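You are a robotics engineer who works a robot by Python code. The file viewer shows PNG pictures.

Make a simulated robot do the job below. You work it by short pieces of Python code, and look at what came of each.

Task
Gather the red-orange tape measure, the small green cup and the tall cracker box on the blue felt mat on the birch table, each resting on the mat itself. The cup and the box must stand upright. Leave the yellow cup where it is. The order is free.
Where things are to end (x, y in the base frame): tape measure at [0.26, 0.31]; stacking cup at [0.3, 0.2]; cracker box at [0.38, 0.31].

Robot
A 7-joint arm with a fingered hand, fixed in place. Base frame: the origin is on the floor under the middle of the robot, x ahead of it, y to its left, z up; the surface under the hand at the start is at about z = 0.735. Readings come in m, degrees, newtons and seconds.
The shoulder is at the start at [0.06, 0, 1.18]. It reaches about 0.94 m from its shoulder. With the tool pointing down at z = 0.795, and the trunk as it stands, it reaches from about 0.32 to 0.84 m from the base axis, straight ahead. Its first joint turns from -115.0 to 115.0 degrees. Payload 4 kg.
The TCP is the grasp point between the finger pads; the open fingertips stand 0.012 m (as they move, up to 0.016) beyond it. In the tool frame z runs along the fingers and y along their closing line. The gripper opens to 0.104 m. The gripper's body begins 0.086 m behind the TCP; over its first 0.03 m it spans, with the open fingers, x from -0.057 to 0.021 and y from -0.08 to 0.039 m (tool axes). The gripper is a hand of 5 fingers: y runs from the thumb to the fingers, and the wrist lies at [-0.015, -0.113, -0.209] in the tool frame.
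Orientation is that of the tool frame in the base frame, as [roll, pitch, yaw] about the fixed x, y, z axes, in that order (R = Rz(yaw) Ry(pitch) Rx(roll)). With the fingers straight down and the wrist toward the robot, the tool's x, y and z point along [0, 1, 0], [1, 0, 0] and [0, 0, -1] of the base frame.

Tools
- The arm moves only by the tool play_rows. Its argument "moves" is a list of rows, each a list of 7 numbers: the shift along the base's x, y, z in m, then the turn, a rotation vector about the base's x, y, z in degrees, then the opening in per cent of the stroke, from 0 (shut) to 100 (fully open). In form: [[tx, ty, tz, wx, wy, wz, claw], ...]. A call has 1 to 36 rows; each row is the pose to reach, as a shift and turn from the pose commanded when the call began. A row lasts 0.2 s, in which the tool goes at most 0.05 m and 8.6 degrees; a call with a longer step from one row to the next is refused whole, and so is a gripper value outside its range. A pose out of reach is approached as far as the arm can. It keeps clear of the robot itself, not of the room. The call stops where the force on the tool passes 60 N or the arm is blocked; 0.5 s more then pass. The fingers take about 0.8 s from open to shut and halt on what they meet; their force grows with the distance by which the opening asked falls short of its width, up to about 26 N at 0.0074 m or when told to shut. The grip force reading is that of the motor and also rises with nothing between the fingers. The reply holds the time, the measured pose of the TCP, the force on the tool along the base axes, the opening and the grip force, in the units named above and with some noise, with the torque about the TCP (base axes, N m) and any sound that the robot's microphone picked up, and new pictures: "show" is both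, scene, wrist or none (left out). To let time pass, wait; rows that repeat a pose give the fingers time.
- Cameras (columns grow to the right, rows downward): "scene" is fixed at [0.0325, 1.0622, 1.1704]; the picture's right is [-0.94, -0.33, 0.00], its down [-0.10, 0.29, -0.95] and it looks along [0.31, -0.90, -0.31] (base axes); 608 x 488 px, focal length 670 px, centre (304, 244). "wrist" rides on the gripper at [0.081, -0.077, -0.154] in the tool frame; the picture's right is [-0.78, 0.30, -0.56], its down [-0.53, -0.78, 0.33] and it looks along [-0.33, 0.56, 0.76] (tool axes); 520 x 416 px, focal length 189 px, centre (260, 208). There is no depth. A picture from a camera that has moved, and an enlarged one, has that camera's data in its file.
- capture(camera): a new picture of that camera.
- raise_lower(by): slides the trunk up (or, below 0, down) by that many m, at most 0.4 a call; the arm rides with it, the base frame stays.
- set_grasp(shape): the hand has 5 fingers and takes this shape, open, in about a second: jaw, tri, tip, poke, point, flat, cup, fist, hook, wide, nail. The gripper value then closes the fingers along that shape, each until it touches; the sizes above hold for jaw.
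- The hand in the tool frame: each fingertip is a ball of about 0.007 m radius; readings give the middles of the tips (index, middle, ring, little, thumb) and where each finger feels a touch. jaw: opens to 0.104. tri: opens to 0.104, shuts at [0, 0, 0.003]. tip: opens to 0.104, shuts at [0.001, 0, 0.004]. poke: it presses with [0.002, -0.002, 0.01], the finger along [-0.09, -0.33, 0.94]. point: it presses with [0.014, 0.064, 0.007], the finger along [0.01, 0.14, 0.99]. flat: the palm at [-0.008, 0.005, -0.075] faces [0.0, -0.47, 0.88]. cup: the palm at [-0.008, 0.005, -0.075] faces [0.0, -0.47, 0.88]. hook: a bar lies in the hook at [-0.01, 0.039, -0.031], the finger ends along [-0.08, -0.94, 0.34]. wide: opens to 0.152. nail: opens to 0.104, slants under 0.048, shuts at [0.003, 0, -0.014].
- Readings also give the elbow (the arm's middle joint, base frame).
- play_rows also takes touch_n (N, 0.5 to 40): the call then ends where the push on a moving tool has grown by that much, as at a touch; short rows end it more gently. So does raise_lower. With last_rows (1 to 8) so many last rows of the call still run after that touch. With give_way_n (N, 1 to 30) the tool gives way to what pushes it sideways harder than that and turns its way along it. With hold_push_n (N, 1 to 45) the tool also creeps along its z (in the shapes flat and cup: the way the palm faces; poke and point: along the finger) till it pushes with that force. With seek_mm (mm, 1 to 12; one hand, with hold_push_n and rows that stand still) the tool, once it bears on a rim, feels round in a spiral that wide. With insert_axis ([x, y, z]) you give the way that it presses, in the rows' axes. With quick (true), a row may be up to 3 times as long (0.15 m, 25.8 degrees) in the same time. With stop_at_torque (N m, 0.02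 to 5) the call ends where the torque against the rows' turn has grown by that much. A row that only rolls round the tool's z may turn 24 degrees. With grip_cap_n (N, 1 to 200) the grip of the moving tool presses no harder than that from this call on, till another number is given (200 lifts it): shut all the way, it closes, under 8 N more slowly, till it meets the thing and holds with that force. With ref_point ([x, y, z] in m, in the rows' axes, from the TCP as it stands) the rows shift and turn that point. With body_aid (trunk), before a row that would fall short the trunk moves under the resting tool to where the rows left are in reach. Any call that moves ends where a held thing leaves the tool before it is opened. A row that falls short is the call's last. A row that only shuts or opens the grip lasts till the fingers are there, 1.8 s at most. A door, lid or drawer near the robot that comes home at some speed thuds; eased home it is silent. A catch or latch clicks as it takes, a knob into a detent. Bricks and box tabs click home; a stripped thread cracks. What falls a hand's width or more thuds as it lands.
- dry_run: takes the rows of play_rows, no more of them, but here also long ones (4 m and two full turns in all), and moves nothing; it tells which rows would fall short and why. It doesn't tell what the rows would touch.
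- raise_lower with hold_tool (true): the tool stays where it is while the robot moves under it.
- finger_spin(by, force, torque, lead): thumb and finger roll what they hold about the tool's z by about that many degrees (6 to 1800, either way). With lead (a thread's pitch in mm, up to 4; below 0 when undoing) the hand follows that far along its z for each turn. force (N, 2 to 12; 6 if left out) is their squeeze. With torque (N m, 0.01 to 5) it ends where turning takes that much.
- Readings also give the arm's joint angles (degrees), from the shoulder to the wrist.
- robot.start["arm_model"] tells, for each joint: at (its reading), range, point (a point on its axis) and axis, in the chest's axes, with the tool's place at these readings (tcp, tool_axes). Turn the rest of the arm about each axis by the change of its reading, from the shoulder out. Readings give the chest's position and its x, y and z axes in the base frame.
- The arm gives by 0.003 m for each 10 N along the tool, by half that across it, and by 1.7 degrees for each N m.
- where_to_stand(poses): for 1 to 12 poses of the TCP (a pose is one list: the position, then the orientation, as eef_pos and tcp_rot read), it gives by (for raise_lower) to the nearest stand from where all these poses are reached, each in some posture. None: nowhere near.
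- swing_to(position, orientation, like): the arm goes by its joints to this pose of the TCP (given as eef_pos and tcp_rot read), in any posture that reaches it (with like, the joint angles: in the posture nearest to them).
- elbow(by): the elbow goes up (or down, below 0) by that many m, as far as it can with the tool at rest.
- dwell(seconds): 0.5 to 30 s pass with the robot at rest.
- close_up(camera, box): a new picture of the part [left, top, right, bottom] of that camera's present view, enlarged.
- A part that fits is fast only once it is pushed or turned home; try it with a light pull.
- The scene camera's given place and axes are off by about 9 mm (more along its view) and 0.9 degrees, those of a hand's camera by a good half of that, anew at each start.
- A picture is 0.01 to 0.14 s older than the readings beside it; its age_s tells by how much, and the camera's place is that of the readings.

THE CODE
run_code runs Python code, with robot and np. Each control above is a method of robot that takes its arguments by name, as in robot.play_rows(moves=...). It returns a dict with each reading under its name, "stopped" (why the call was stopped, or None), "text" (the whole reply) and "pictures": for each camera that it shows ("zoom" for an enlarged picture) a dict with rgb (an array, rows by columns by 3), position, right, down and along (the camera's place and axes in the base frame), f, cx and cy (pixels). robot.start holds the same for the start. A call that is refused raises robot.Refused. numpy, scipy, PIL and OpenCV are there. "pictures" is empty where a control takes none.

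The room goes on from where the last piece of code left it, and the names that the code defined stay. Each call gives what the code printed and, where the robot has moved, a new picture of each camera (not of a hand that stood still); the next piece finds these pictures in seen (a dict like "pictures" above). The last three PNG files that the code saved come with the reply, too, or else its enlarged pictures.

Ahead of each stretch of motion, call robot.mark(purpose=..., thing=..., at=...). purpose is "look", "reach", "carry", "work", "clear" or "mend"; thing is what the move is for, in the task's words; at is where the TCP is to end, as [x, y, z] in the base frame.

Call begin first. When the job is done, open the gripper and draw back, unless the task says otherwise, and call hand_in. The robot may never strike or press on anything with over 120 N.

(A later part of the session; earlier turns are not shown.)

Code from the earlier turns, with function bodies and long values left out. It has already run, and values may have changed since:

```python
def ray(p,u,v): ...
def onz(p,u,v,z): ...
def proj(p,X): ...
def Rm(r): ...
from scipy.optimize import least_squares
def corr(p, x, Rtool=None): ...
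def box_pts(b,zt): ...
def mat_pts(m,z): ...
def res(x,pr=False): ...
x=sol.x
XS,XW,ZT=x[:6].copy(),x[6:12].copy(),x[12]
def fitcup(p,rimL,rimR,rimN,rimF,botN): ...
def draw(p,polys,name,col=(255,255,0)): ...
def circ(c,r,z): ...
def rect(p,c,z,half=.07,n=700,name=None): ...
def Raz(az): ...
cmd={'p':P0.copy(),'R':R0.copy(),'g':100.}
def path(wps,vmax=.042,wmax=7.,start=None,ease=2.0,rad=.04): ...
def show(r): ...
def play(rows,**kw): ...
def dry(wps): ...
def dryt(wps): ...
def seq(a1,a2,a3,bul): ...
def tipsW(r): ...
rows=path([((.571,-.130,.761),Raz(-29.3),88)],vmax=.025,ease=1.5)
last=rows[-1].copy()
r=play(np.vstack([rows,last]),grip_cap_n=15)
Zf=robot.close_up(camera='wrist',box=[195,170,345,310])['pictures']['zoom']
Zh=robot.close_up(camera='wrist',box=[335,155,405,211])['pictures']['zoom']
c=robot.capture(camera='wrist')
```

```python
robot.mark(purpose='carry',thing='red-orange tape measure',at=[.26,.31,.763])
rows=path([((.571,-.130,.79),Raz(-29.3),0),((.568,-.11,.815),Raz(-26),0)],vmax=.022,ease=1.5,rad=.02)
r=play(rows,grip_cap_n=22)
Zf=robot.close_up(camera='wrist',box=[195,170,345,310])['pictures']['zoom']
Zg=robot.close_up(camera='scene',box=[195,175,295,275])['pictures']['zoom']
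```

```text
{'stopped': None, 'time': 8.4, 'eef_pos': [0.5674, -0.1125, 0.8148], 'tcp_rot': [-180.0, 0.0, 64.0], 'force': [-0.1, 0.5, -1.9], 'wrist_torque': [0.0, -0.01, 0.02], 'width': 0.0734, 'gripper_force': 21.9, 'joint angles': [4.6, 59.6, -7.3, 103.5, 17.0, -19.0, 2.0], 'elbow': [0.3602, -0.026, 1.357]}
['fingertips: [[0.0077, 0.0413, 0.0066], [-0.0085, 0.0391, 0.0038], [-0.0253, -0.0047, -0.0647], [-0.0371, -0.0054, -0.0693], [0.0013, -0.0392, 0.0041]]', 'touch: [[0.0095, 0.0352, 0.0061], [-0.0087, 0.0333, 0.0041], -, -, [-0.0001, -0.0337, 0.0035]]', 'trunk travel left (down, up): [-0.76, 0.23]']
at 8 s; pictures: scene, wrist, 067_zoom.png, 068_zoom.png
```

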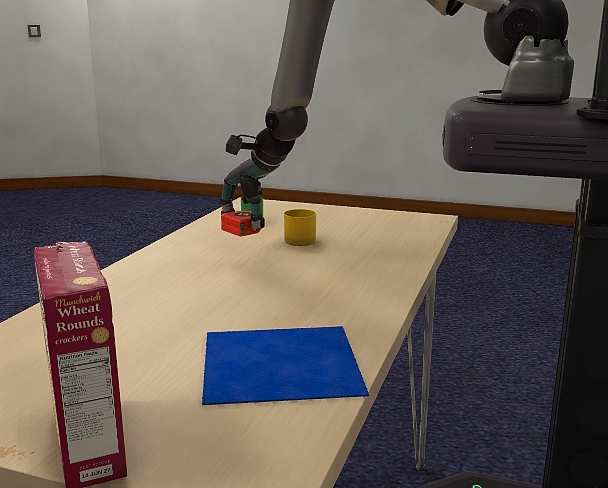

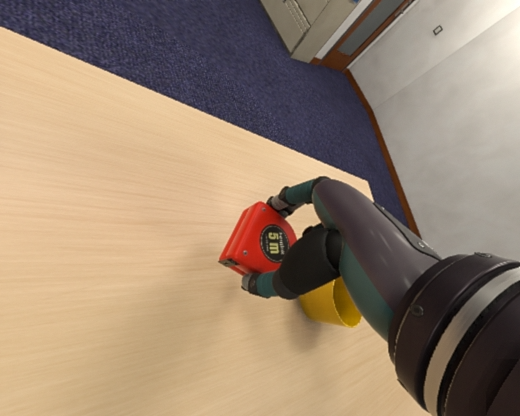

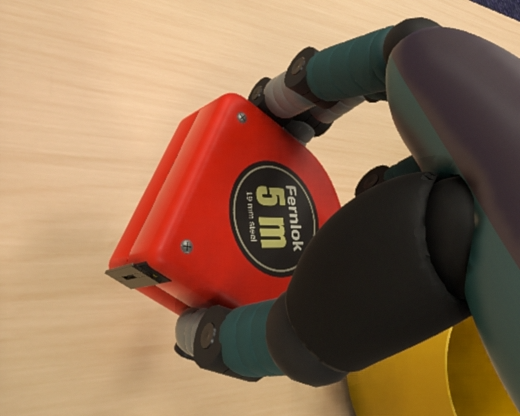

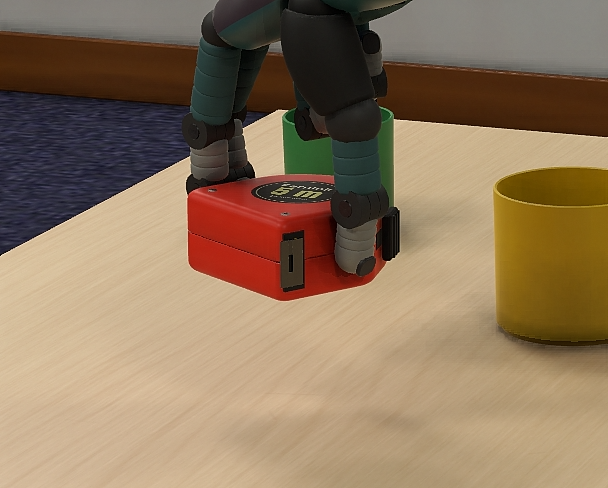

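```python
azT=28
pT=np.array([.26,.31])+.0035*Raz(azT)[:2,0]
wps=[((.47,.15,.835),Raz(3),0),((*pT,.825),Raz(azT),0),((*pT,.776),Raz(azT),0)]
rows=path(wps,rad=.12)
t=robot.dry_run(moves=rows.tolist())['text'];print(len(rows),t)
if t.startswith('every'):
    robot.mark(purpose='carry',thing='red-orange tape measure',at=[*pT.tolist(),.762])
    r=play(rows)
    if not r['stopped']:
        r=play([[0,0,-d,0,0,0,0] for d in (.005,.009,.012,.015,.018,.021)],touch_n=2.5)
        Zf=robot.close_up(camera='wrist',box=[150,140,380,324])['pictures']['zoom']
        Zg=robot.close_up(camera='scene',box=[250,290,400,410])['pictures']['zoom']
```

```text
16 every row is in reach
fingertips at the last pose, as now bent (base frame): [[0.291, 0.339, 0.769], [0.297, 0.323, 0.771], [0.265, 0.288, 0.84], [0.27, 0.277, 0.845], [0.223, 0.295, 0.771]]
{'stopped': None, 'time': 12.1, 'eef_pos': [0.2568, 0.3129, 0.7743], 'tcp_rot': [-180.0, 0.1, 118.1], 'force': [-0.6, -0.2, -2.7], 'wrist_torque': [-0.01, 0.0, -0.01], 'width': 0.0735, 'gripper_force': 22.0, 'joint angles': [-54.0, 65.6, 11.9, 123.9, 36.1, -50.5, -5.9], 'elbow': [0.2449, 0.2574, 1.3252]}
['fingertips: [[0.0077, 0.0413, 0.0066], [-0.0085, 0.0391, 0.0038], [-0.0253, -0.0047, -0.0647], [-0.0371, -0.0054, -0.0693], [-0.0003, -0.0391, 0.0041]]', 'touch: [[0.008, 0.0343, 0.0066], [-0.0083, 0.0346, 0.004], -, -, [-0.0004, -0.0342, 0.0031]]', 'trunk travel left (down, up): [-0.76, 0.23]']
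{'stopped': "stopped in row 6: the force on the tool changed by as much as was asked; the commanded pose now lies on the row's line, as far along as the tool got", 'time': 13.7, 'eef_pos': [0.259, 0.3134, 0.7609], 'tcp_rot': [180.0, 0.2, 118.0], 'force': [-0.8, 0.6, 1.2], 'wrist_torque': [-0.01, -0.05, 0.02], 'width': 0.0734, 'gripper_force': 21.8, 'joint angles': [-53.9, 68.1, 11.6, 122.3, 35.1, -51.3, -5.3], 'elbow': [0.2482, 0.2622, 1.3112]}
['fingertips: [[0.0077, 0.0413, 0.0066], [-0.0085, 0.0391, 0.0038], [-0.0253, -0.0047, -0.0647], [-0.0371, -0.0054, -0.0693], [-0.0003, -0.0391, 0.0041]]', 'touch: [[0.0098, 0.0351, 0.0066], [-0.0078, 0.0348, 0.0032], -, -, [-0.0001, -0.0333, 0.0041]]', 'trunk travel left (down, up): [-0.76, 0.23]']
at 14 s; pictures: scene, wrist, 073_zoom.png, 074_zoom.png
```

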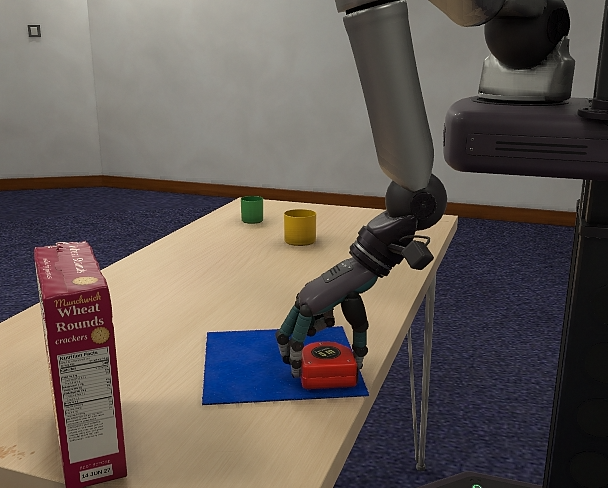

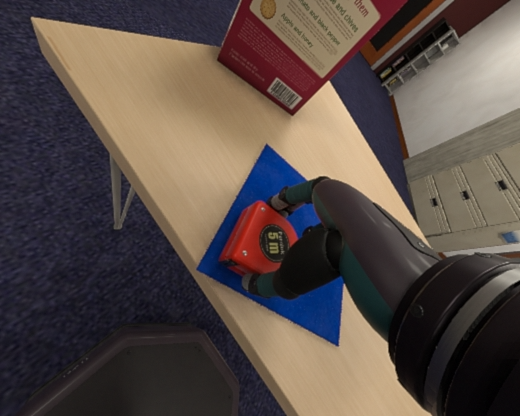

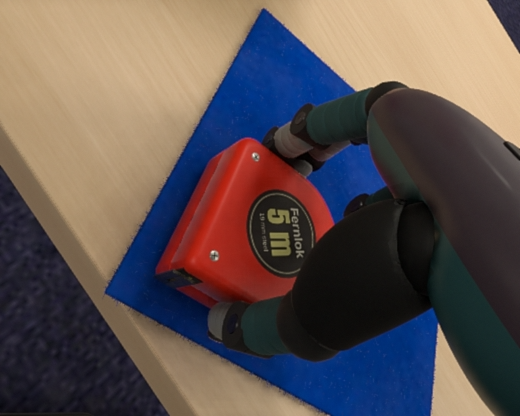

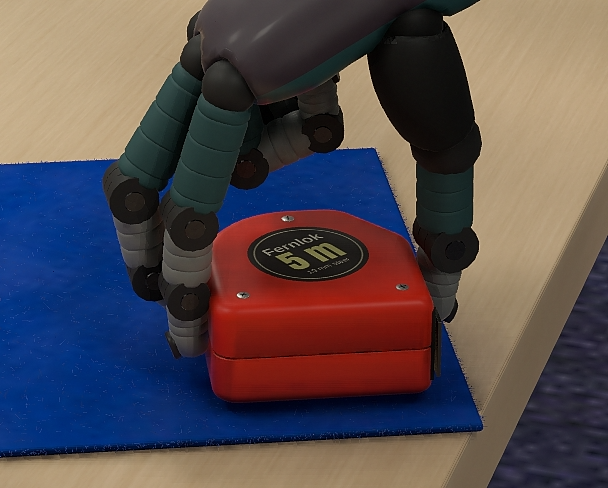

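```python
Zbox=robot.close_up(camera='wrist',box=[200,0,420,176])['pictures']['zoom']
B=box_pts(x[18:24],ZT)
def boxpolys(B): return [[B[(i,j,k)] for i,j in((-1,-1),(1,-1),(1,1),(-1,1),(-1,-1))] for k in(0,1)]+[[B[(i,j,0)],B[(i,j,1)]] for i in(-1,1) for j in(-1,1)]
draw(corr(Zbox,XW),boxpolys(B),'a.png')
draw(corr(Zh,XW),[circ((.6634,-.3787),.0274,ZT+.0557),circ((.6634,-.3787),.0274,ZT)],'b.png')
cmd['R']=Raz(azT)
p=cmd['p'].copy()
robot.mark(purpose='clear',thing='red-orange tape measure',at=[p[0],p[1],.82])
r=play([[0,0,0,0,0,0,92]])
azC=-15
wps=[((p[0],p[1],.85),Raz(azT),92),((.51,0,.885),Raz(5),92),((.658,-.37,.885),Raz(azC),92),((.662,-.376,.835),Raz(azC),92)]
rows=path(wps,rad=.06)
t=robot.dry_run(moves=rows.tolist())['text'];print(len(rows),t)
if t.startswith('every') and r['width']>.088:
    robot.mark(purpose='reach',thing='small green cup',at=[.663,-.378,.772])
    r=play(rows)
    Zi=robot.close_up(camera='wrist',box=[190,170,330,282])['pictures']['zoom']
    draw(corr(Zi,XW),[circ((.6634,-.3787),.0274,ZT+.0557),circ((.6634,-.3787),.0274,ZT)],'c.png')
```

```text
{'stopped': None, 'time': 15.2, 'eef_pos': [0.259, 0.3131, 0.761], 'tcp_rot': [-179.9, 0.1, 118.0], 'force': [0.3, 0.0, -0.3], 'wrist_torque': [-0.04, 0.01, 0.02], 'width': 0.0967, 'gripper_force': 0.1, 'joint angles': [-53.9, 68.1, 11.6, 122.3, 35.0, -51.2, -5.2], 'elbow': [0.2487, 0.2606, 1.3103]}
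['fingertips: [[0.0084, 0.0551, 0.0043], [-0.0083, 0.0553, 0.0039], [-0.0256, -0.0072, -0.0572], [-0.0374, -0.008, -0.0631], [-0.0006, -0.0559, 0.0033]]', 'trunk travel left (down, up): [-0.76, 0.23]']
24 every row is in reach
fingertips at the last pose, as now bent (base frame): [[0.717, -0.382, 0.832], [0.712, -0.399, 0.832], [0.648, -0.399, 0.893], [0.644, -0.41, 0.899], [0.608, -0.363, 0.833]]
{'stopped': None, 'time': 21.3, 'eef_pos': [0.6619, -0.3766, 0.8359], 'tcp_rot': [179.7, -0.3, 74.8], 'force': [-0.6, 0.0, -1.0], 'wrist_torque': [0.02, 0.02, -0.01], 'width': 0.0966, 'gripper_force': 0.1, 'joint angles': [52.2, 79.4, 34.1, 55.4, -35.6, 18.4, -8.3], 'elbow': [0.2734, -0.2711, 1.2439]}
['fingertips: [[0.0084, 0.0551, 0.0043], [-0.0083, 0.0553, 0.0039], [-0.0254, -0.0072, -0.0547], [-0.036, -0.0079, -0.0625], [-0.0006, -0.0559, 0.0033]]', 'trunk travel left (down, up): [-0.76, 0.23]']
at 21 s; pictures: scene, wrist, a.png, b.png, c.png
```

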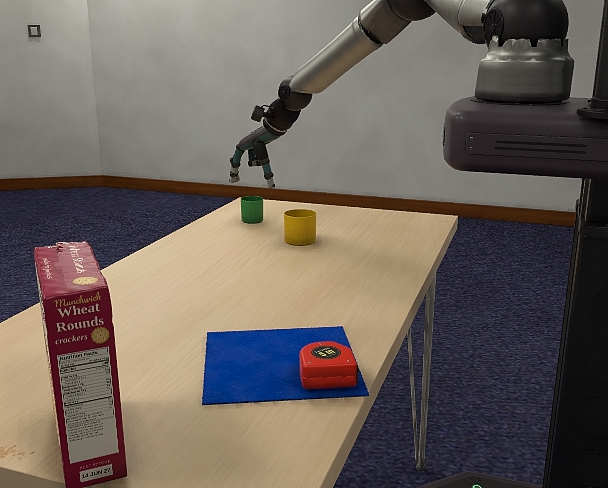

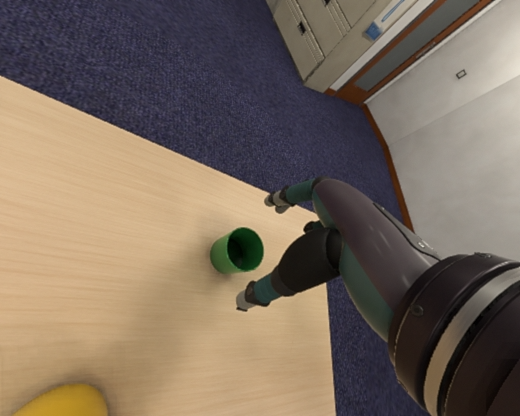

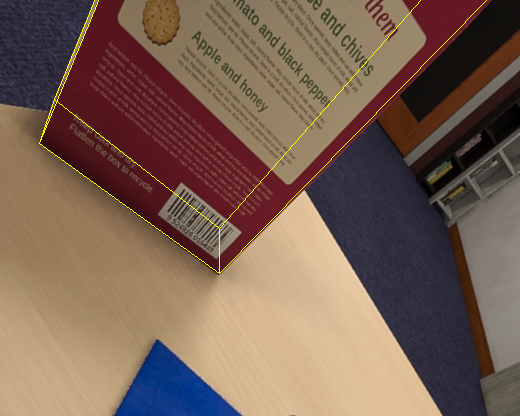

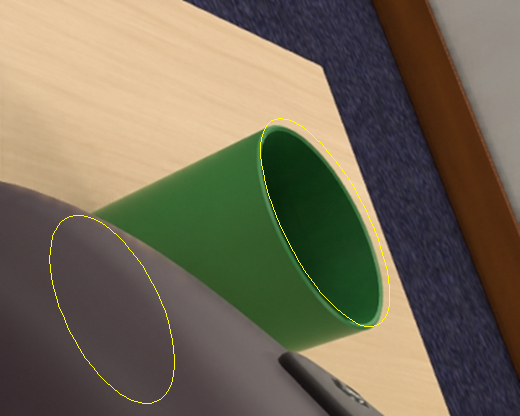

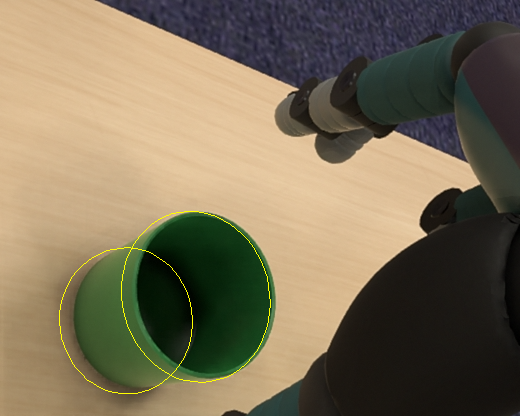

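```python
q=corr(Zi,XW)
rect(q,(.6634,-.3787),ZT+.0557,half=.05,name='a.png')
rect(q,(.6634,-.3787),ZT+.004,half=.05,name='b.png')
```

```text
at 21 s; pictures: a.png, b.png
```

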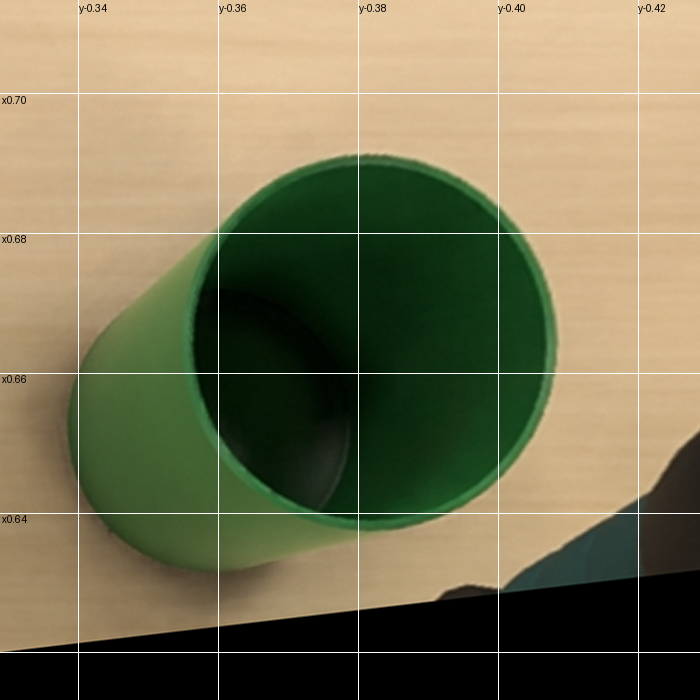

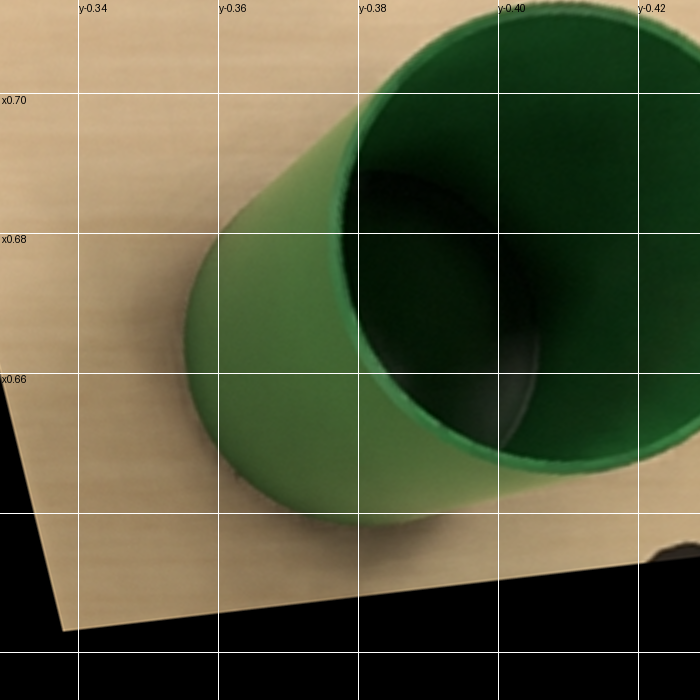

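```python
robot.mark(purpose='reach',thing='small green cup',at=[.6645,-.3815,.772])
rows=path([((.6645,-.3812,.81),Raz(azC),84),((.6645,-.3812,.772),Raz(azC),70)],vmax=.025,ease=1.5,rad=.015)
last=rows[-1].copy();last[6]=0
r=play(np.vstack([rows,last,last]),grip_cap_n=9)
Zf=robot.close_up(camera='wrist',box=[195,170,345,310])['pictures']['zoom']
Zg=robot.close_up(camera='scene',box=[205,160,305,240])['pictures']['zoom']
```

```text
{'stopped': None, 'time': 24.7, 'eef_pos': [0.6626, -0.3816, 0.7723], 'tcp_rot': [179.7, -0.3, 74.8], 'force': [0.6, -0.2, 1.1], 'wrist_torque': [0.02, 0.01, 0.02], 'width': 0.0457, 'gripper_force': 9.3, 'joint angles': [51.0, 88.4, 34.9, 47.7, -35.6, 17.0, -12.3], 'elbow': [0.2801, -0.272, 1.189]}
['fingertips: [[0.0088, 0.0295, 0.0032], [-0.0084, 0.0276, 0.0041], [-0.0252, -0.0067, -0.0632], [-0.0363, -0.0078, -0.0685], [-0.0004, -0.0341, 0.0034]]', 'touch: [[0.009, 0.023, 0.0045], [-0.0079, 0.0234, 0.0028], -, -, [0.0, -0.0288, 0.0035]]', 'trunk travel left (down, up): [-0.76, 0.23]']
at 25 s; pictures: scene, wrist, 083_zoom.png, 084_zoom.png
```

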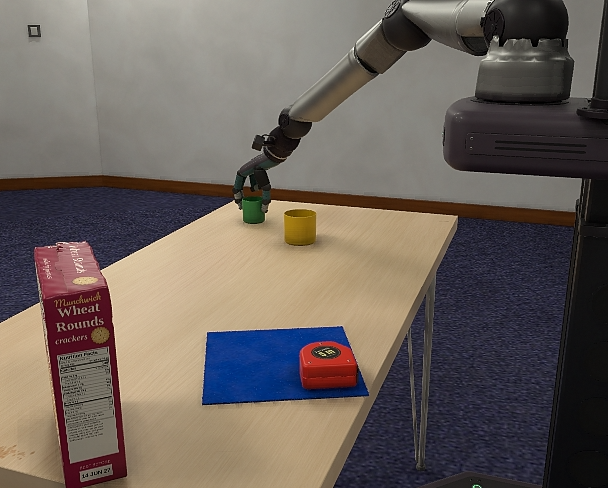

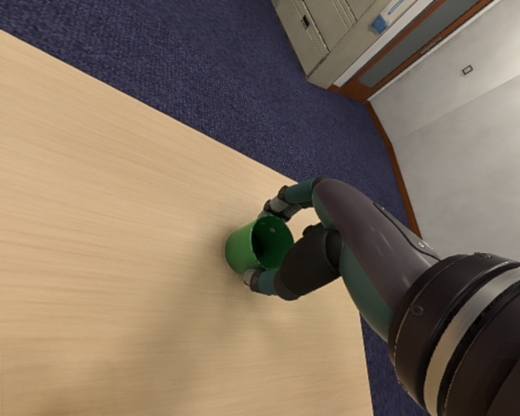

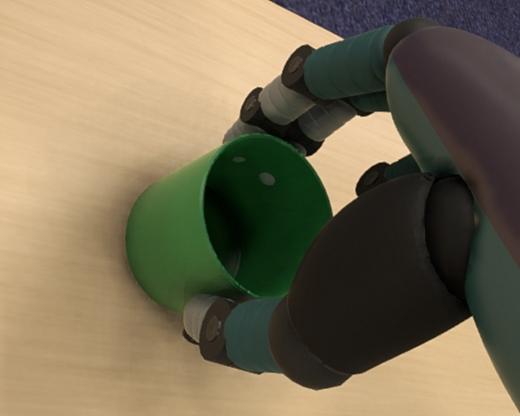

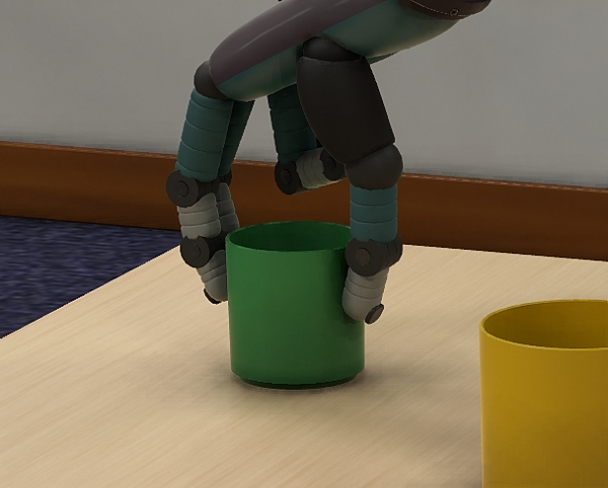

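```python
ok=False
for azP in (40,50,60):
    pC=np.array([.30,.20])+.002*Raz(azP)[:2,1]
    wps=[((.6645,-.3812,.86),Raz(azC),0),((.53,-.03,.865),Raz((azC+azP)/2),0),((*pC,.845),Raz(azP),0),((*pC,.787),Raz(azP),0)]
    rows=path(wps,rad=.08)
    rr=np.vstack([rows,rows[-1]+np.array([0,0,-.016,0,0,0,0])])
    t=robot.dry_run(moves=rr.tolist())['text'];print(azP,len(rows),t)
    if t.startswith('every'): ok=True;break
if ok:
    robot.mark(purpose='carry',thing='small green cup',at=[*pC.tolist(),.775])
    r=play(rows)
    Zf=robot.close_up(camera='wrist',box=[150,140,380,324])['pictures']['zoom']
    Zg=robot.close_up(camera='scene',box=[240,260,390,380])['pictures']['zoom']
```

```text
40 22 every row is in reach
fingertips at the last pose, as now bent (base frame): [[0.317, 0.226, 0.768], [0.327, 0.212, 0.768], [0.311, 0.177, 0.835], [0.318, 0.168, 0.84], [0.275, 0.179, 0.769]]
{'stopped': None, 'time': 30.6, 'eef_pos': [0.3022, 0.202, 0.7881], 'tcp_rot': [180.0, 0.0, 129.9], 'force': [0.9, 0.7, 0.3], 'wrist_torque': [-0.01, 0.0, 0.02], 'width': 0.0454, 'gripper_force': 8.8, 'joint angles': [-19.9, 67.0, 12.2, 134.4, -0.1, -56.6, -18.7], 'elbow': [0.3645, 0.1083, 1.3168]}
['fingertips: [[0.0088, 0.0295, 0.0032], [-0.0084, 0.0276, 0.0041], [-0.0255, -0.0052, -0.0664], [-0.0368, -0.005, -0.07], [-0.0004, -0.0341, 0.0034]]', 'touch: [[0.0083, 0.0235, 0.0036], [-0.0071, 0.0233, 0.0034], -, -, [0.0011, -0.0293, 0.0032]]', 'trunk travel left (down, up): [-0.76, 0.23]']
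at 31 s; pictures: scene, wrist, 088_zoom.png, 089_zoom.png
```

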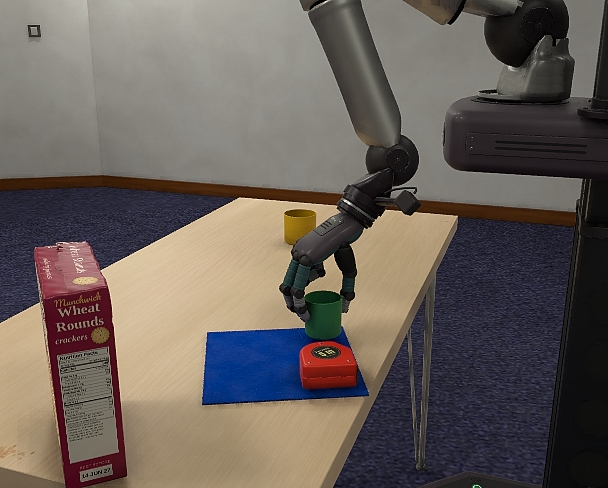

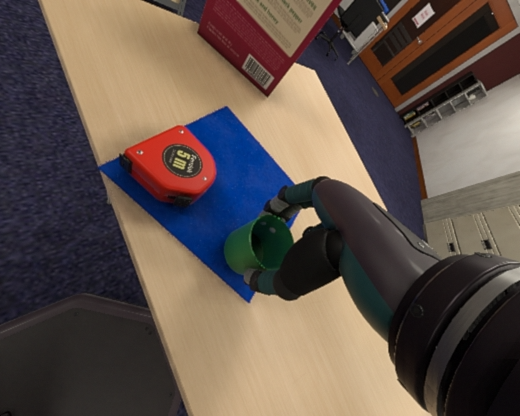

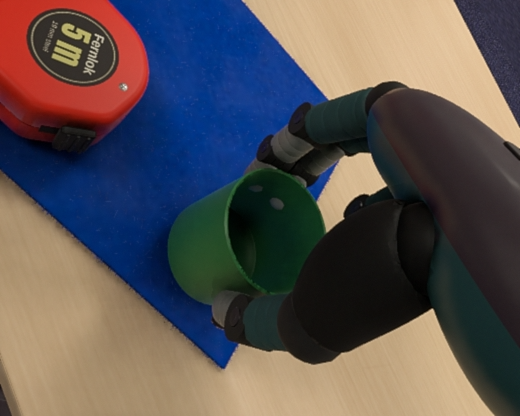

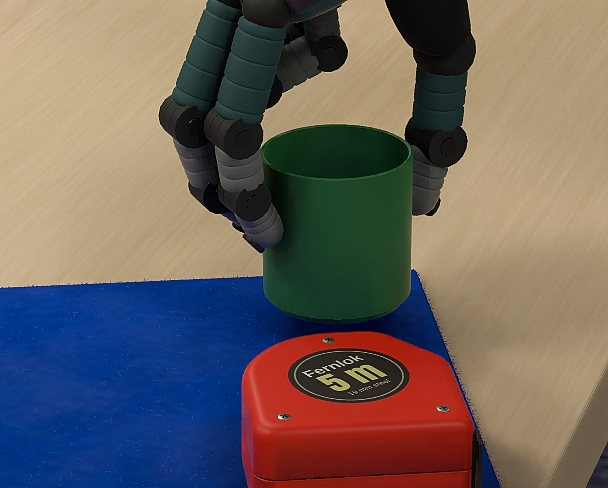

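```python
r=play([[0,0,-d,0,0,0,0] for d in (.005,.009,.012,.014,.016,.018,.02)],touch_n=2.0)
Zg=robot.close_up(camera='scene',box=[265,275,375,363])['pictures']['zoom']
```

```text
{'stopped': "stopped in row 5: the force on the tool changed by as much as was asked; the commanded pose now lies on the row's line, as far along as the tool got", 'time': 32.2, 'eef_pos': [0.3016, 0.2013, 0.7758], 'tcp_rot': [180.0, 0.0, 129.9], 'force': [0.3, -0.3, -0.3], 'wrist_torque': [0.0, 0.0, -0.02], 'width': 0.0457, 'gripper_force': 9.0, 'joint angles': [-20.1, 69.3, 11.8, 133.0, -0.5, -57.5, -18.7], 'elbow': [0.3651, 0.1134, 1.302]}
['fingertips: [[0.0087, 0.0279, 0.0037], [-0.0084, 0.0276, 0.0041], [-0.0246, -0.0045, -0.066], [-0.0369, -0.0047, -0.0713], [-0.0004, -0.0341, 0.0034]]', 'touch: [[0.008, 0.0242, 0.0036], [-0.0071, 0.023, 0.004], -, -, [0.001, -0.0288, 0.0037]]', 'trunk travel left (down, up): [-0.76, 0.23]']
at 32 s; pictures: scene, wrist, 092_zoom.png
```

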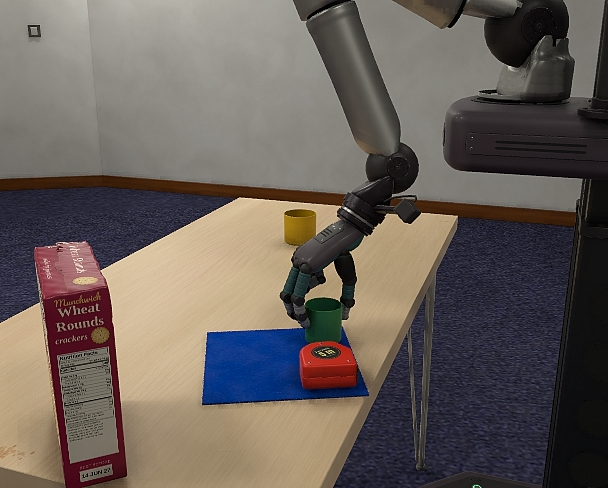

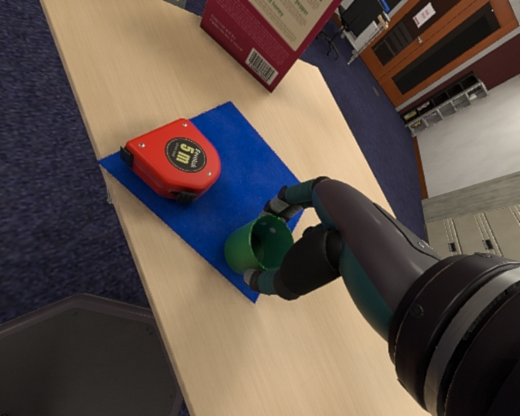

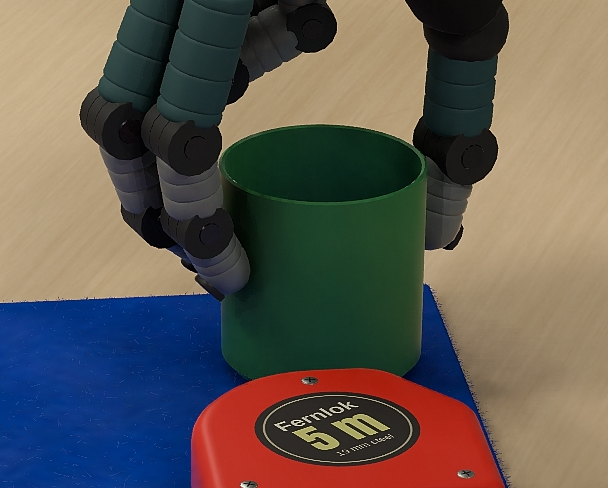

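```python
cmd['R']=Raz(azP);p=cmd['p'].copy()
azB=np.degrees(x[20])+90;pB=x[18:20].copy()
wps=[((p[0],p[1],.875),Raz(azP),78),((.365,.335,1.01),Raz(42),92),((*(pB-[.006,.01]),1.015),Raz(azB),92),((*pB,.985),Raz(azB),92)]
st=dict(cmd);st['g']=78
rows=path(wps,rad=.06,start=st)
t=robot.dry_run(moves=rows.tolist())['text'];print(len(rows),t)
if t.startswith('every'):
    robot.mark(purpose='clear',thing='small green cup',at=[p[0],p[1],.85])
    r=play([[0,0,0,0,0,0,78]])
    if r['width']>.072:
        robot.mark(purpose='reach',thing='tall cracker box',at=[*pB.tolist(),.915])
        r=play(rows)
        Zi=robot.close_up(camera='wrist',box=[110,110,370,350])['pictures']['zoom']
        draw(corr(Zi,XW),boxpolys(B),'c.png')
        rect(corr(Zi,XW),pB,ZT+x[23],half=.1,name='d.png')
```

```text
15 every row is in reach
fingertips at the last pose, as now bent (base frame): [[0.483, 0.554, 0.981], [0.495, 0.542, 0.981], [0.483, 0.507, 1.051], [0.49, 0.498, 1.056], [0.444, 0.505, 0.982]]
{'stopped': None, 'time': 33.8, 'eef_pos': [0.3011, 0.201, 0.7747], 'tcp_rot': [180.0, 0.0, 129.9], 'force': [-0.2, 0.5, 0.2], 'wrist_torque': [-0.01, 0.04, -0.03], 'width': 0.0828, 'gripper_force': 0.1, 'joint angles': [-20.1, 69.5, 11.8, 133.1, -0.6, -57.8, -18.7], 'elbow': [0.3663, 0.1132, 1.3036]}
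['fingertips: [[0.0089, 0.0471, 0.0045], [-0.008, 0.0474, 0.0039], [-0.0253, -0.0074, -0.0556], [-0.0367, -0.0092, -0.0631], [-0.0002, -0.0482, 0.0026]]', 'trunk travel left (down, up): [-0.76, 0.23]']
{'stopped': None, 'time': 37.4, 'eef_pos': [0.468, 0.5282, 0.9854], 'tcp_rot': [180.0, 0.0, 132.9], 'force': [0.5, -0.5, 0.2], 'wrist_torque': [0.01, 0.01, -0.01], 'width': 0.0951, 'gripper_force': 0.1, 'joint angles': [-68.7, 53.3, -26.8, 76.4, 36.9, 19.5, -15.3], 'elbow': [0.1628, 0.2603, 1.3897]}
['fingertips: [[0.0086, 0.0557, 0.0036], [-0.009, 0.0546, 0.0038], [-0.0253, -0.0074, -0.0556], [-0.0372, -0.0087, -0.0619], [0.0, -0.0551, 0.0031]]', 'trunk travel left (down, up): [-0.76, 0.23]']
at 38 s; pictures: scene, wrist, c.png, d.png
```

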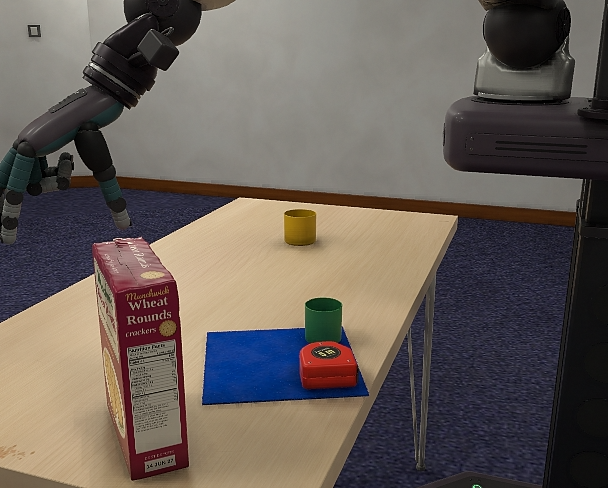

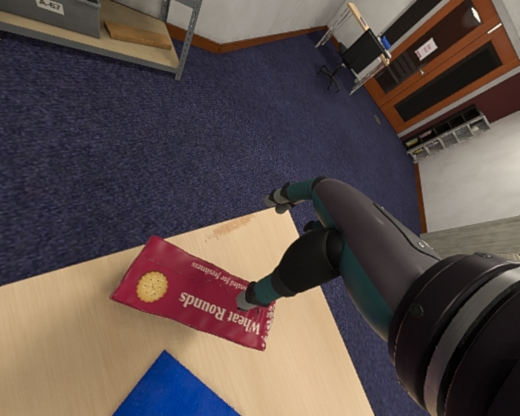

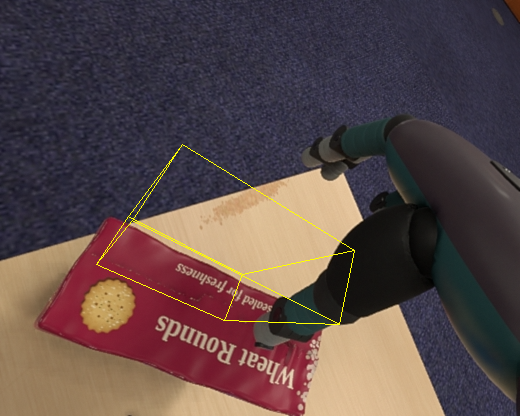

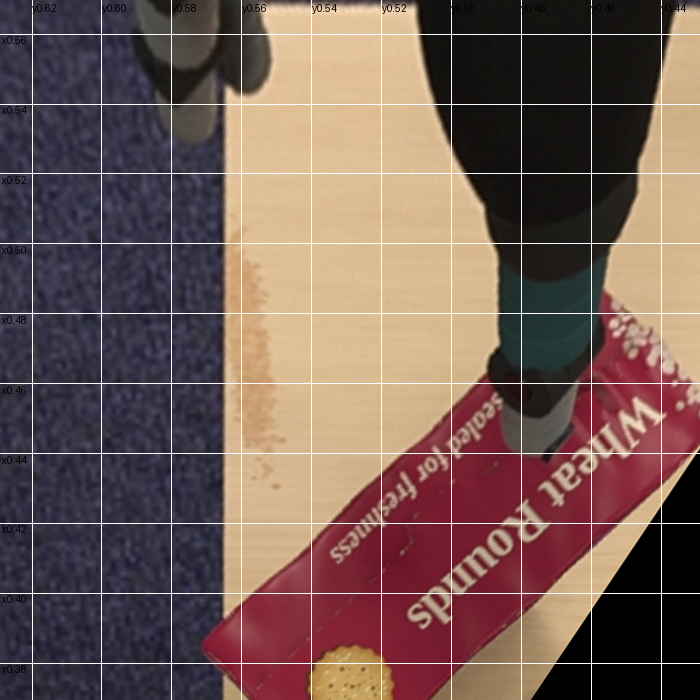

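```python
print(r['text'])
Zj=robot.close_up(camera='scene',box=[50,220,260,488])['pictures']['zoom']
Zk=robot.close_up(camera='wrist',box=[95,215,295,375])['pictures']['zoom']
Zl=robot.close_up(camera='scene',box=[80,222,200,318])['pictures']['zoom']
```

```text
time: 37.4
eef_pos: [0.468, 0.5282, 0.9854]
tcp_rot: [180.0, 0.0, 132.9]
force: [0.5, -0.5, 0.2]
wrist_torque: [0.01, 0.01, -0.01]
width: 0.0951
gripper_force: 0.1
shape: tri
fingertips: [[0.0086, 0.0557, 0.0036], [-0.009, 0.0546, 0.0038], [-0.0253, -0.0074, -0.0556], [-0.0372, -0.0087, -0.0619], [0.0, -0.0551, 0.0031]]
joint angles: [-68.7, 53.3, -26.8, 76.4, 36.9, 19.5, -15.3]
elbow: [0.1628, 0.2603, 1.3897]
joints allow a turn about the tool's z of: [100.0, -100.0]
trunk travel left (down, up): [-0.76, 0.23]
chest position: [0.0004, 0.0043, 1.1805]
chest axes: [[1.0, 0.0, -0.0011], [0.0, 1.0, -0.0024], [0.0011, 0.0024, 1.0]]
at 38 s; pictures: 099_zoom.png, 100_zoom.png, 101_zoom.png
```

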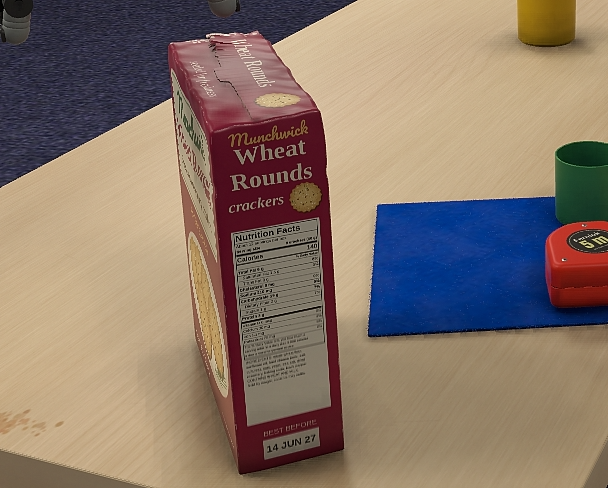

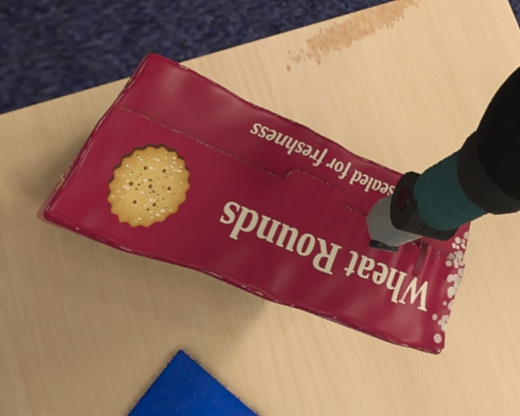

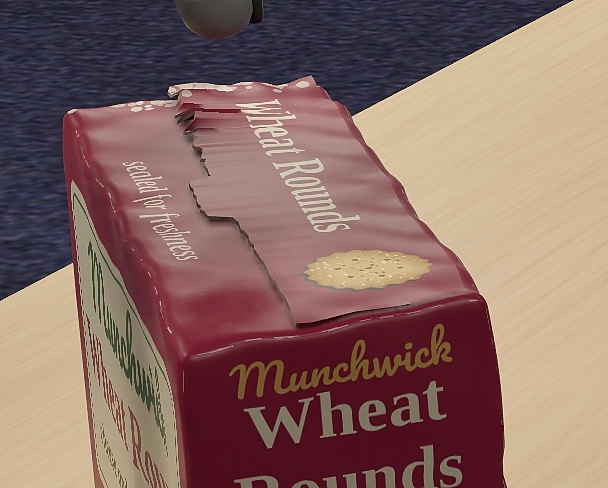

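```python
def resb(b,pr=False):
    Bn=box_pts(np.r_[b[:3],x[21],x[22],b[3]],ZT);out=[]
    for p,xx,f0,obs,s in [(Zj,XS,670.4,{(-1,-1,0):(344,450),(-1,1,0):(238,475)},1),(Zl,XS,670.4,{(-1,-1,1):(484,296),(-1,1,1):(183,362),(1,1,1):(64,112),(1,-1,1):(330,90)},1.3),
                          (Zk,XW,188.9,{(-1,1,1):(148,52),(-1,-1,1):(40,218),(1,-1,1):(442,354)},1.5)]:
        for k,uv in obs.items():
            e=(proj(corr(p,xx),Bn[k])-uv)*f0/p['f'];out.extend(e/s)
            if pr: print(k,e)
    return out
sb=least_squares(resb,[.42,.5,-.8,.209]);resb(sb.x,True);print(sb.x,np.degrees(sb.x[2]))
B2=box_pts(np.r_[sb.x[:3],x[21],x[22],sb.x[3]],ZT)
draw(corr(Zk,XW),boxpolys(B2),'c.png');draw(corr(Zj,XS),boxpolys(B2),'a.png')
rect(corr(Zk,XW),sb.x[:2],ZT+x[23],half=.1,name='d.png')
c=robot.capture(camera='scene')['pictures']['scene']
print(np.abs(np.array(c['rgb'],float)-np.array(seen['scene']['rgb'],float))[230:488,80:200].mean())
```

```text
(-1, -1, 0) [-1.2507  0.1131]
(-1, 1, 0) [1.5233 0.773 ]
(-1, -1, 1) [0.4538 2.3299]
(-1, 1, 1) [-1.588  -1.5395]
(1, 1, 1) [-0.7029  1.2286]
(1, -1, 1) [-1.8291 -0.6451]
(-1, 1, 1) [1.6598 0.0839]
(-1, -1, 1) [-1.7349  0.9261]
(1, -1, 1) [0.5183 2.4554]
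[ 0.4184  0.4953 -0.8141  0.2077] -46.64485558032513
0.7977605512489233
at 38 s; pictures: c.png, a.png, d.png
```

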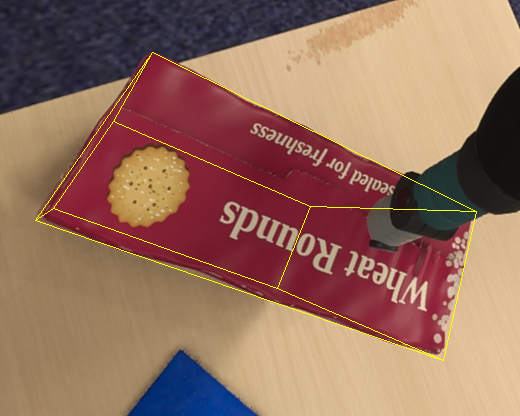

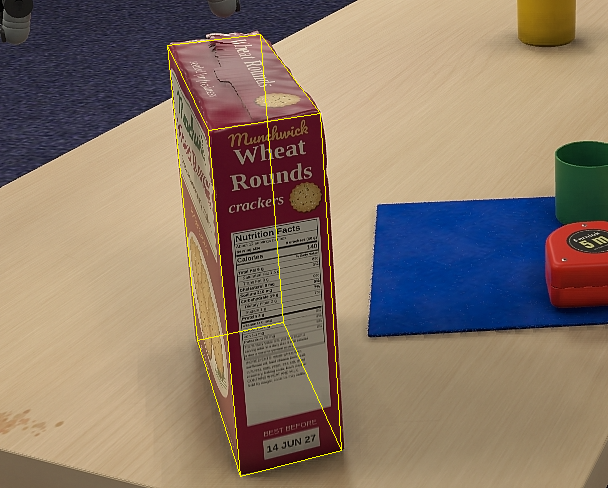

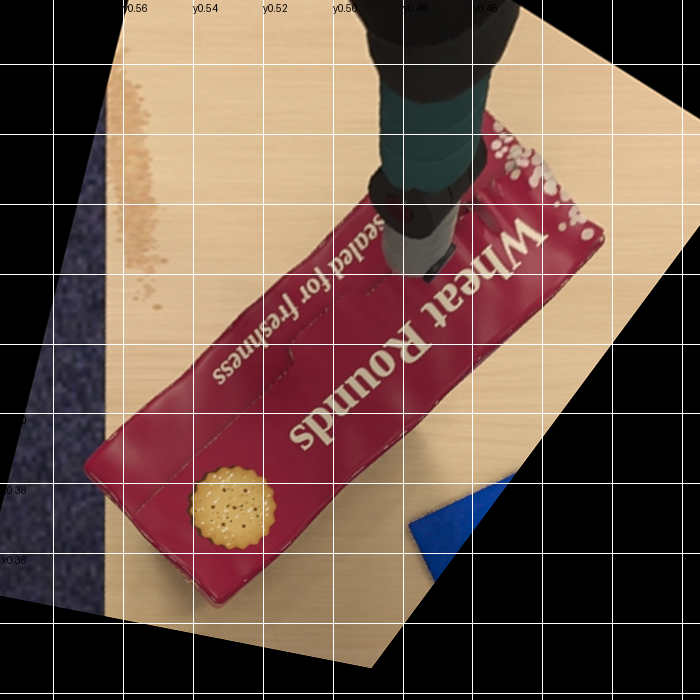

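```python
pB=np.array([.4178,.4962]);azB=43.4
robot.mark(purpose='reach',thing='tall cracker box',at=[*pB.tolist(),.913])
rows=path([((*(pB+[.004,.003]),.985),Raz(azB),92),((*pB,.972),Raz(azB),92)],vmax=.03,ease=1.5,rad=.012)
r=play(rows)
Zi=robot.close_up(camera='wrist',box=[110,130,370,338])['pictures']['zoom']
draw(corr(Zi,XW),boxpolys(B2),'c.png')
```

```text
{'stopped': None, 'time': 39.1, 'eef_pos': [0.4164, 0.4978, 0.9719], 'tcp_rot': [179.9, 0.0, 133.3], 'force': [-0.2, -0.6, 0.1], 'wrist_torque': [0.03, -0.01, 0.0], 'width': 0.0951, 'gripper_force': 0.2, 'joint angles': [-71.0, 46.9, -22.9, 90.3, 37.0, 10.6, -17.4], 'elbow': [0.1434, 0.2429, 1.4172]}
['fingertips: [[0.0086, 0.0557, 0.0036], [-0.009, 0.0546, 0.0038], [-0.0253, -0.0074, -0.0556], [-0.0372, -0.0087, -0.0619], [0.0, -0.0551, 0.0031]]', 'trunk travel left (down, up): [-0.76, 0.23]']
at 39 s; pictures: scene, wrist, c.png
```

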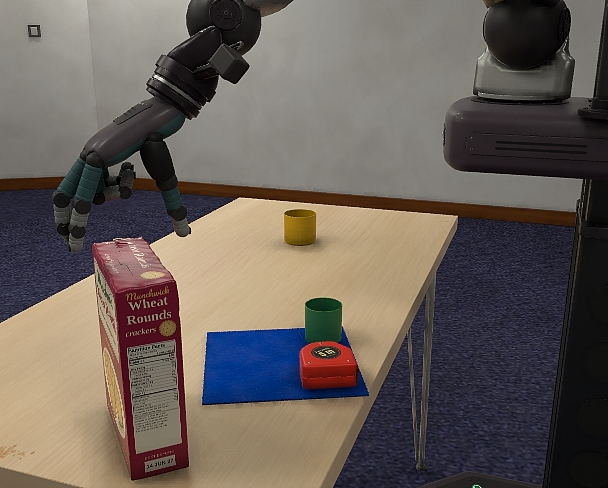

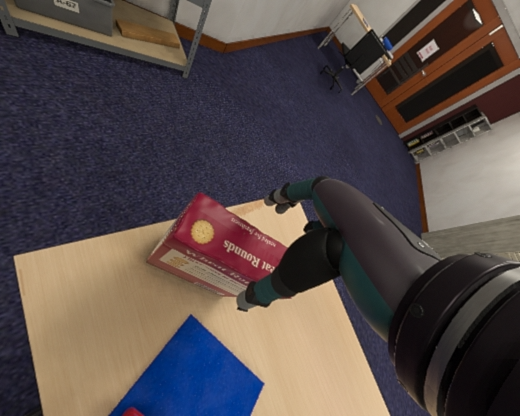

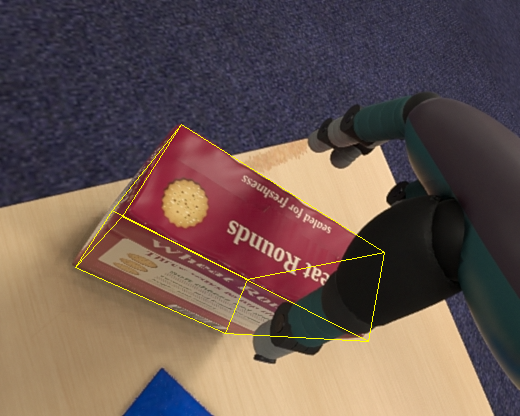

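```python
robot.mark(purpose='reach',thing='tall cracker box',at=[*pB.tolist(),.916])
rows=path([((*(pB+[.0005,0]),.945),Raz(azB),86),((*(pB+[.0005,0]),.916),Raz(azB),72)],vmax=.025,ease=1.5,rad=.01)
last=rows[-1].copy();last[6]=0
r=play(np.vstack([rows,last,last]),grip_cap_n=16)
Zj=robot.close_up(camera='scene',box=[40,160,230,312])['pictures']['zoom']
Zi=robot.close_up(camera='wrist',box=[110,130,370,338])['pictures']['zoom']
```

```text
{'stopped': None, 'time': 41.3, 'eef_pos': [0.417, 0.4956, 0.9165], 'tcp_rot': [179.9, 0.1, 133.3], 'force': [1.6, 0.1, 0.6], 'wrist_torque': [0.02, -0.02, -0.02], 'width': 0.0543, 'gripper_force': 15.8, 'joint angles': [-65.9, 52.5, -15.4, 89.7, 37.1, 3.3, -19.5], 'elbow': [0.1775, 0.2554, 1.3936]}
['fingertips: [[0.009, 0.0355, 0.0038], [-0.0089, 0.0342, 0.0034], [-0.0253, -0.0076, -0.063], [-0.0356, -0.0068, -0.0691], [-0.0002, -0.034, 0.0033]]', 'touch: [[0.0091, 0.031, 0.0042], [-0.0085, 0.0305, 0.0028], [-0.0283, 0.0184, -0.0282], -, [-0.0008, -0.0294, 0.0028]]', 'trunk travel left (down, up): [-0.76, 0.23]']
at 41 s; pictures: scene, wrist, 107_zoom.png, 108_zoom.png
```

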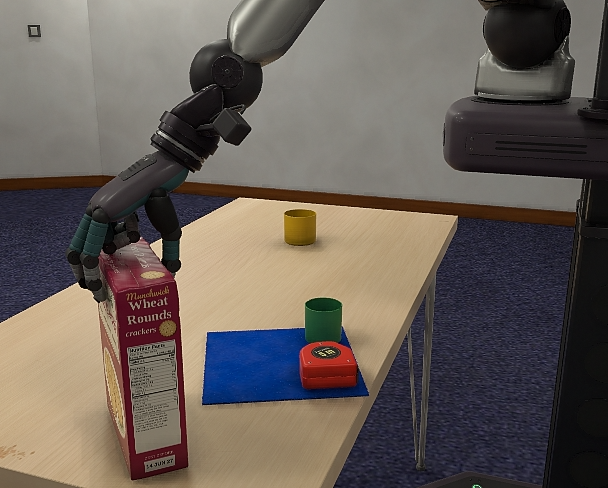

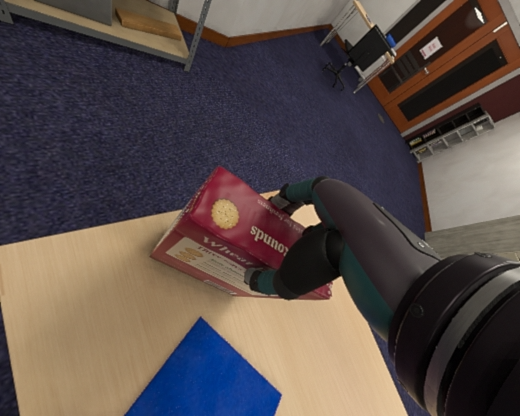

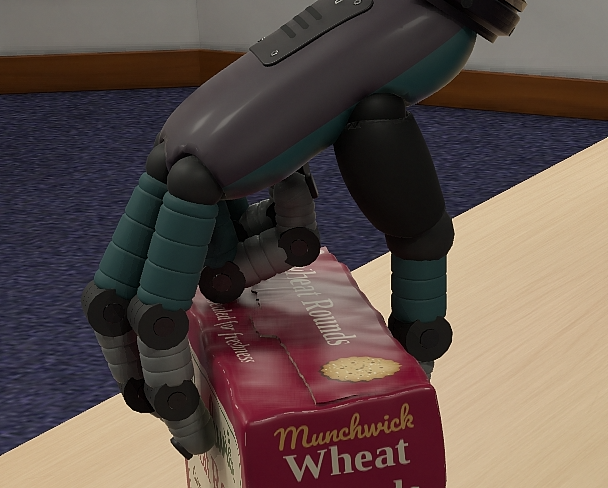

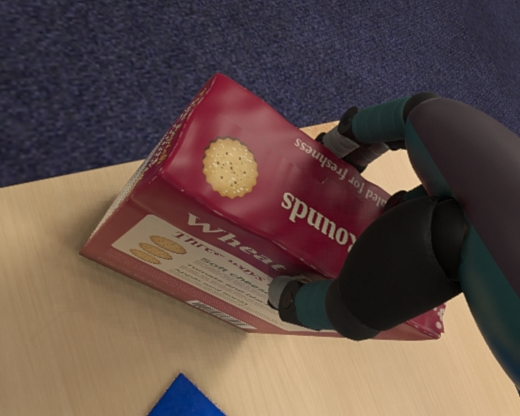

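```python
azQ=25.3;pQ=np.array([.38,.31])
wps=[((*(pB+[.0005,0]),.96),Raz(azB),0),((*pQ,.96),Raz(azQ),0),((*pQ,.934),Raz(azQ),0)]
rows=path(wps,vmax=.028,wmax=4,rad=.03,ease=2.5)
rr=np.vstack([rows,rows[-1]+np.array([0,0,-.02,0,0,0,0])])
t=robot.dry_run(moves=rr.tolist())['text'];print(len(rows),t)
if t.startswith('every'):
    robot.mark(purpose='carry',thing='tall cracker box',at=[.38,.31,.919])
    r=play(rows,grip_cap_n=18)
    Zj=robot.close_up(camera='scene',box=[120,170,420,410])['pictures']['zoom']
    Zi=robot.close_up(camera='wrist',box=[110,130,370,338])['pictures']['zoom']
    B3=box_pts(np.r_[pQ,np.radians(azQ-90),x[21],x[22],.2077],ZT+r['eef_pos'][2]-.9165)
    draw(corr(Zi,XW),boxpolys(B3),'c.png');draw(corr(Zj,XS),boxpolys(B3),'a.png')
```

```text
12 every row is in reach
fingertips at the last pose, as now bent (base frame): [[0.407, 0.332, 0.91], [0.415, 0.316, 0.911], [0.383, 0.284, 0.977], [0.388, 0.274, 0.983], [0.348, 0.295, 0.911]]
{'stopped': None, 'time': 44.3, 'eef_pos': [0.3806, 0.3086, 0.9343], 'tcp_rot': [179.8, -0.1, 115.4], 'force': [0.3, -0.9, -4.2], 'wrist_torque': [0.01, 0.0, 0.01], 'width': 0.0528, 'gripper_force': 18.0, 'joint angles': [-55.8, 35.1, -9.4, 123.3, 35.7, -15.4, -13.1], 'elbow': [0.1748, 0.1655, 1.4675]}
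['fingertips: [[0.0077, 0.0352, 0.0044], [-0.0092, 0.035, 0.0037], [-0.0254, -0.0036, -0.0652], [-0.0365, -0.0062, -0.0702], [-0.0002, -0.034, 0.0033]]', 'touch: [[0.0081, 0.0314, 0.0035], [-0.0086, 0.0307, 0.0037], -, -, [-0.0005, -0.0297, 0.003]]', 'trunk travel left (down, up): [-0.76, 0.23]']
at 44 s; pictures: scene, wrist, c.png, a.png
```

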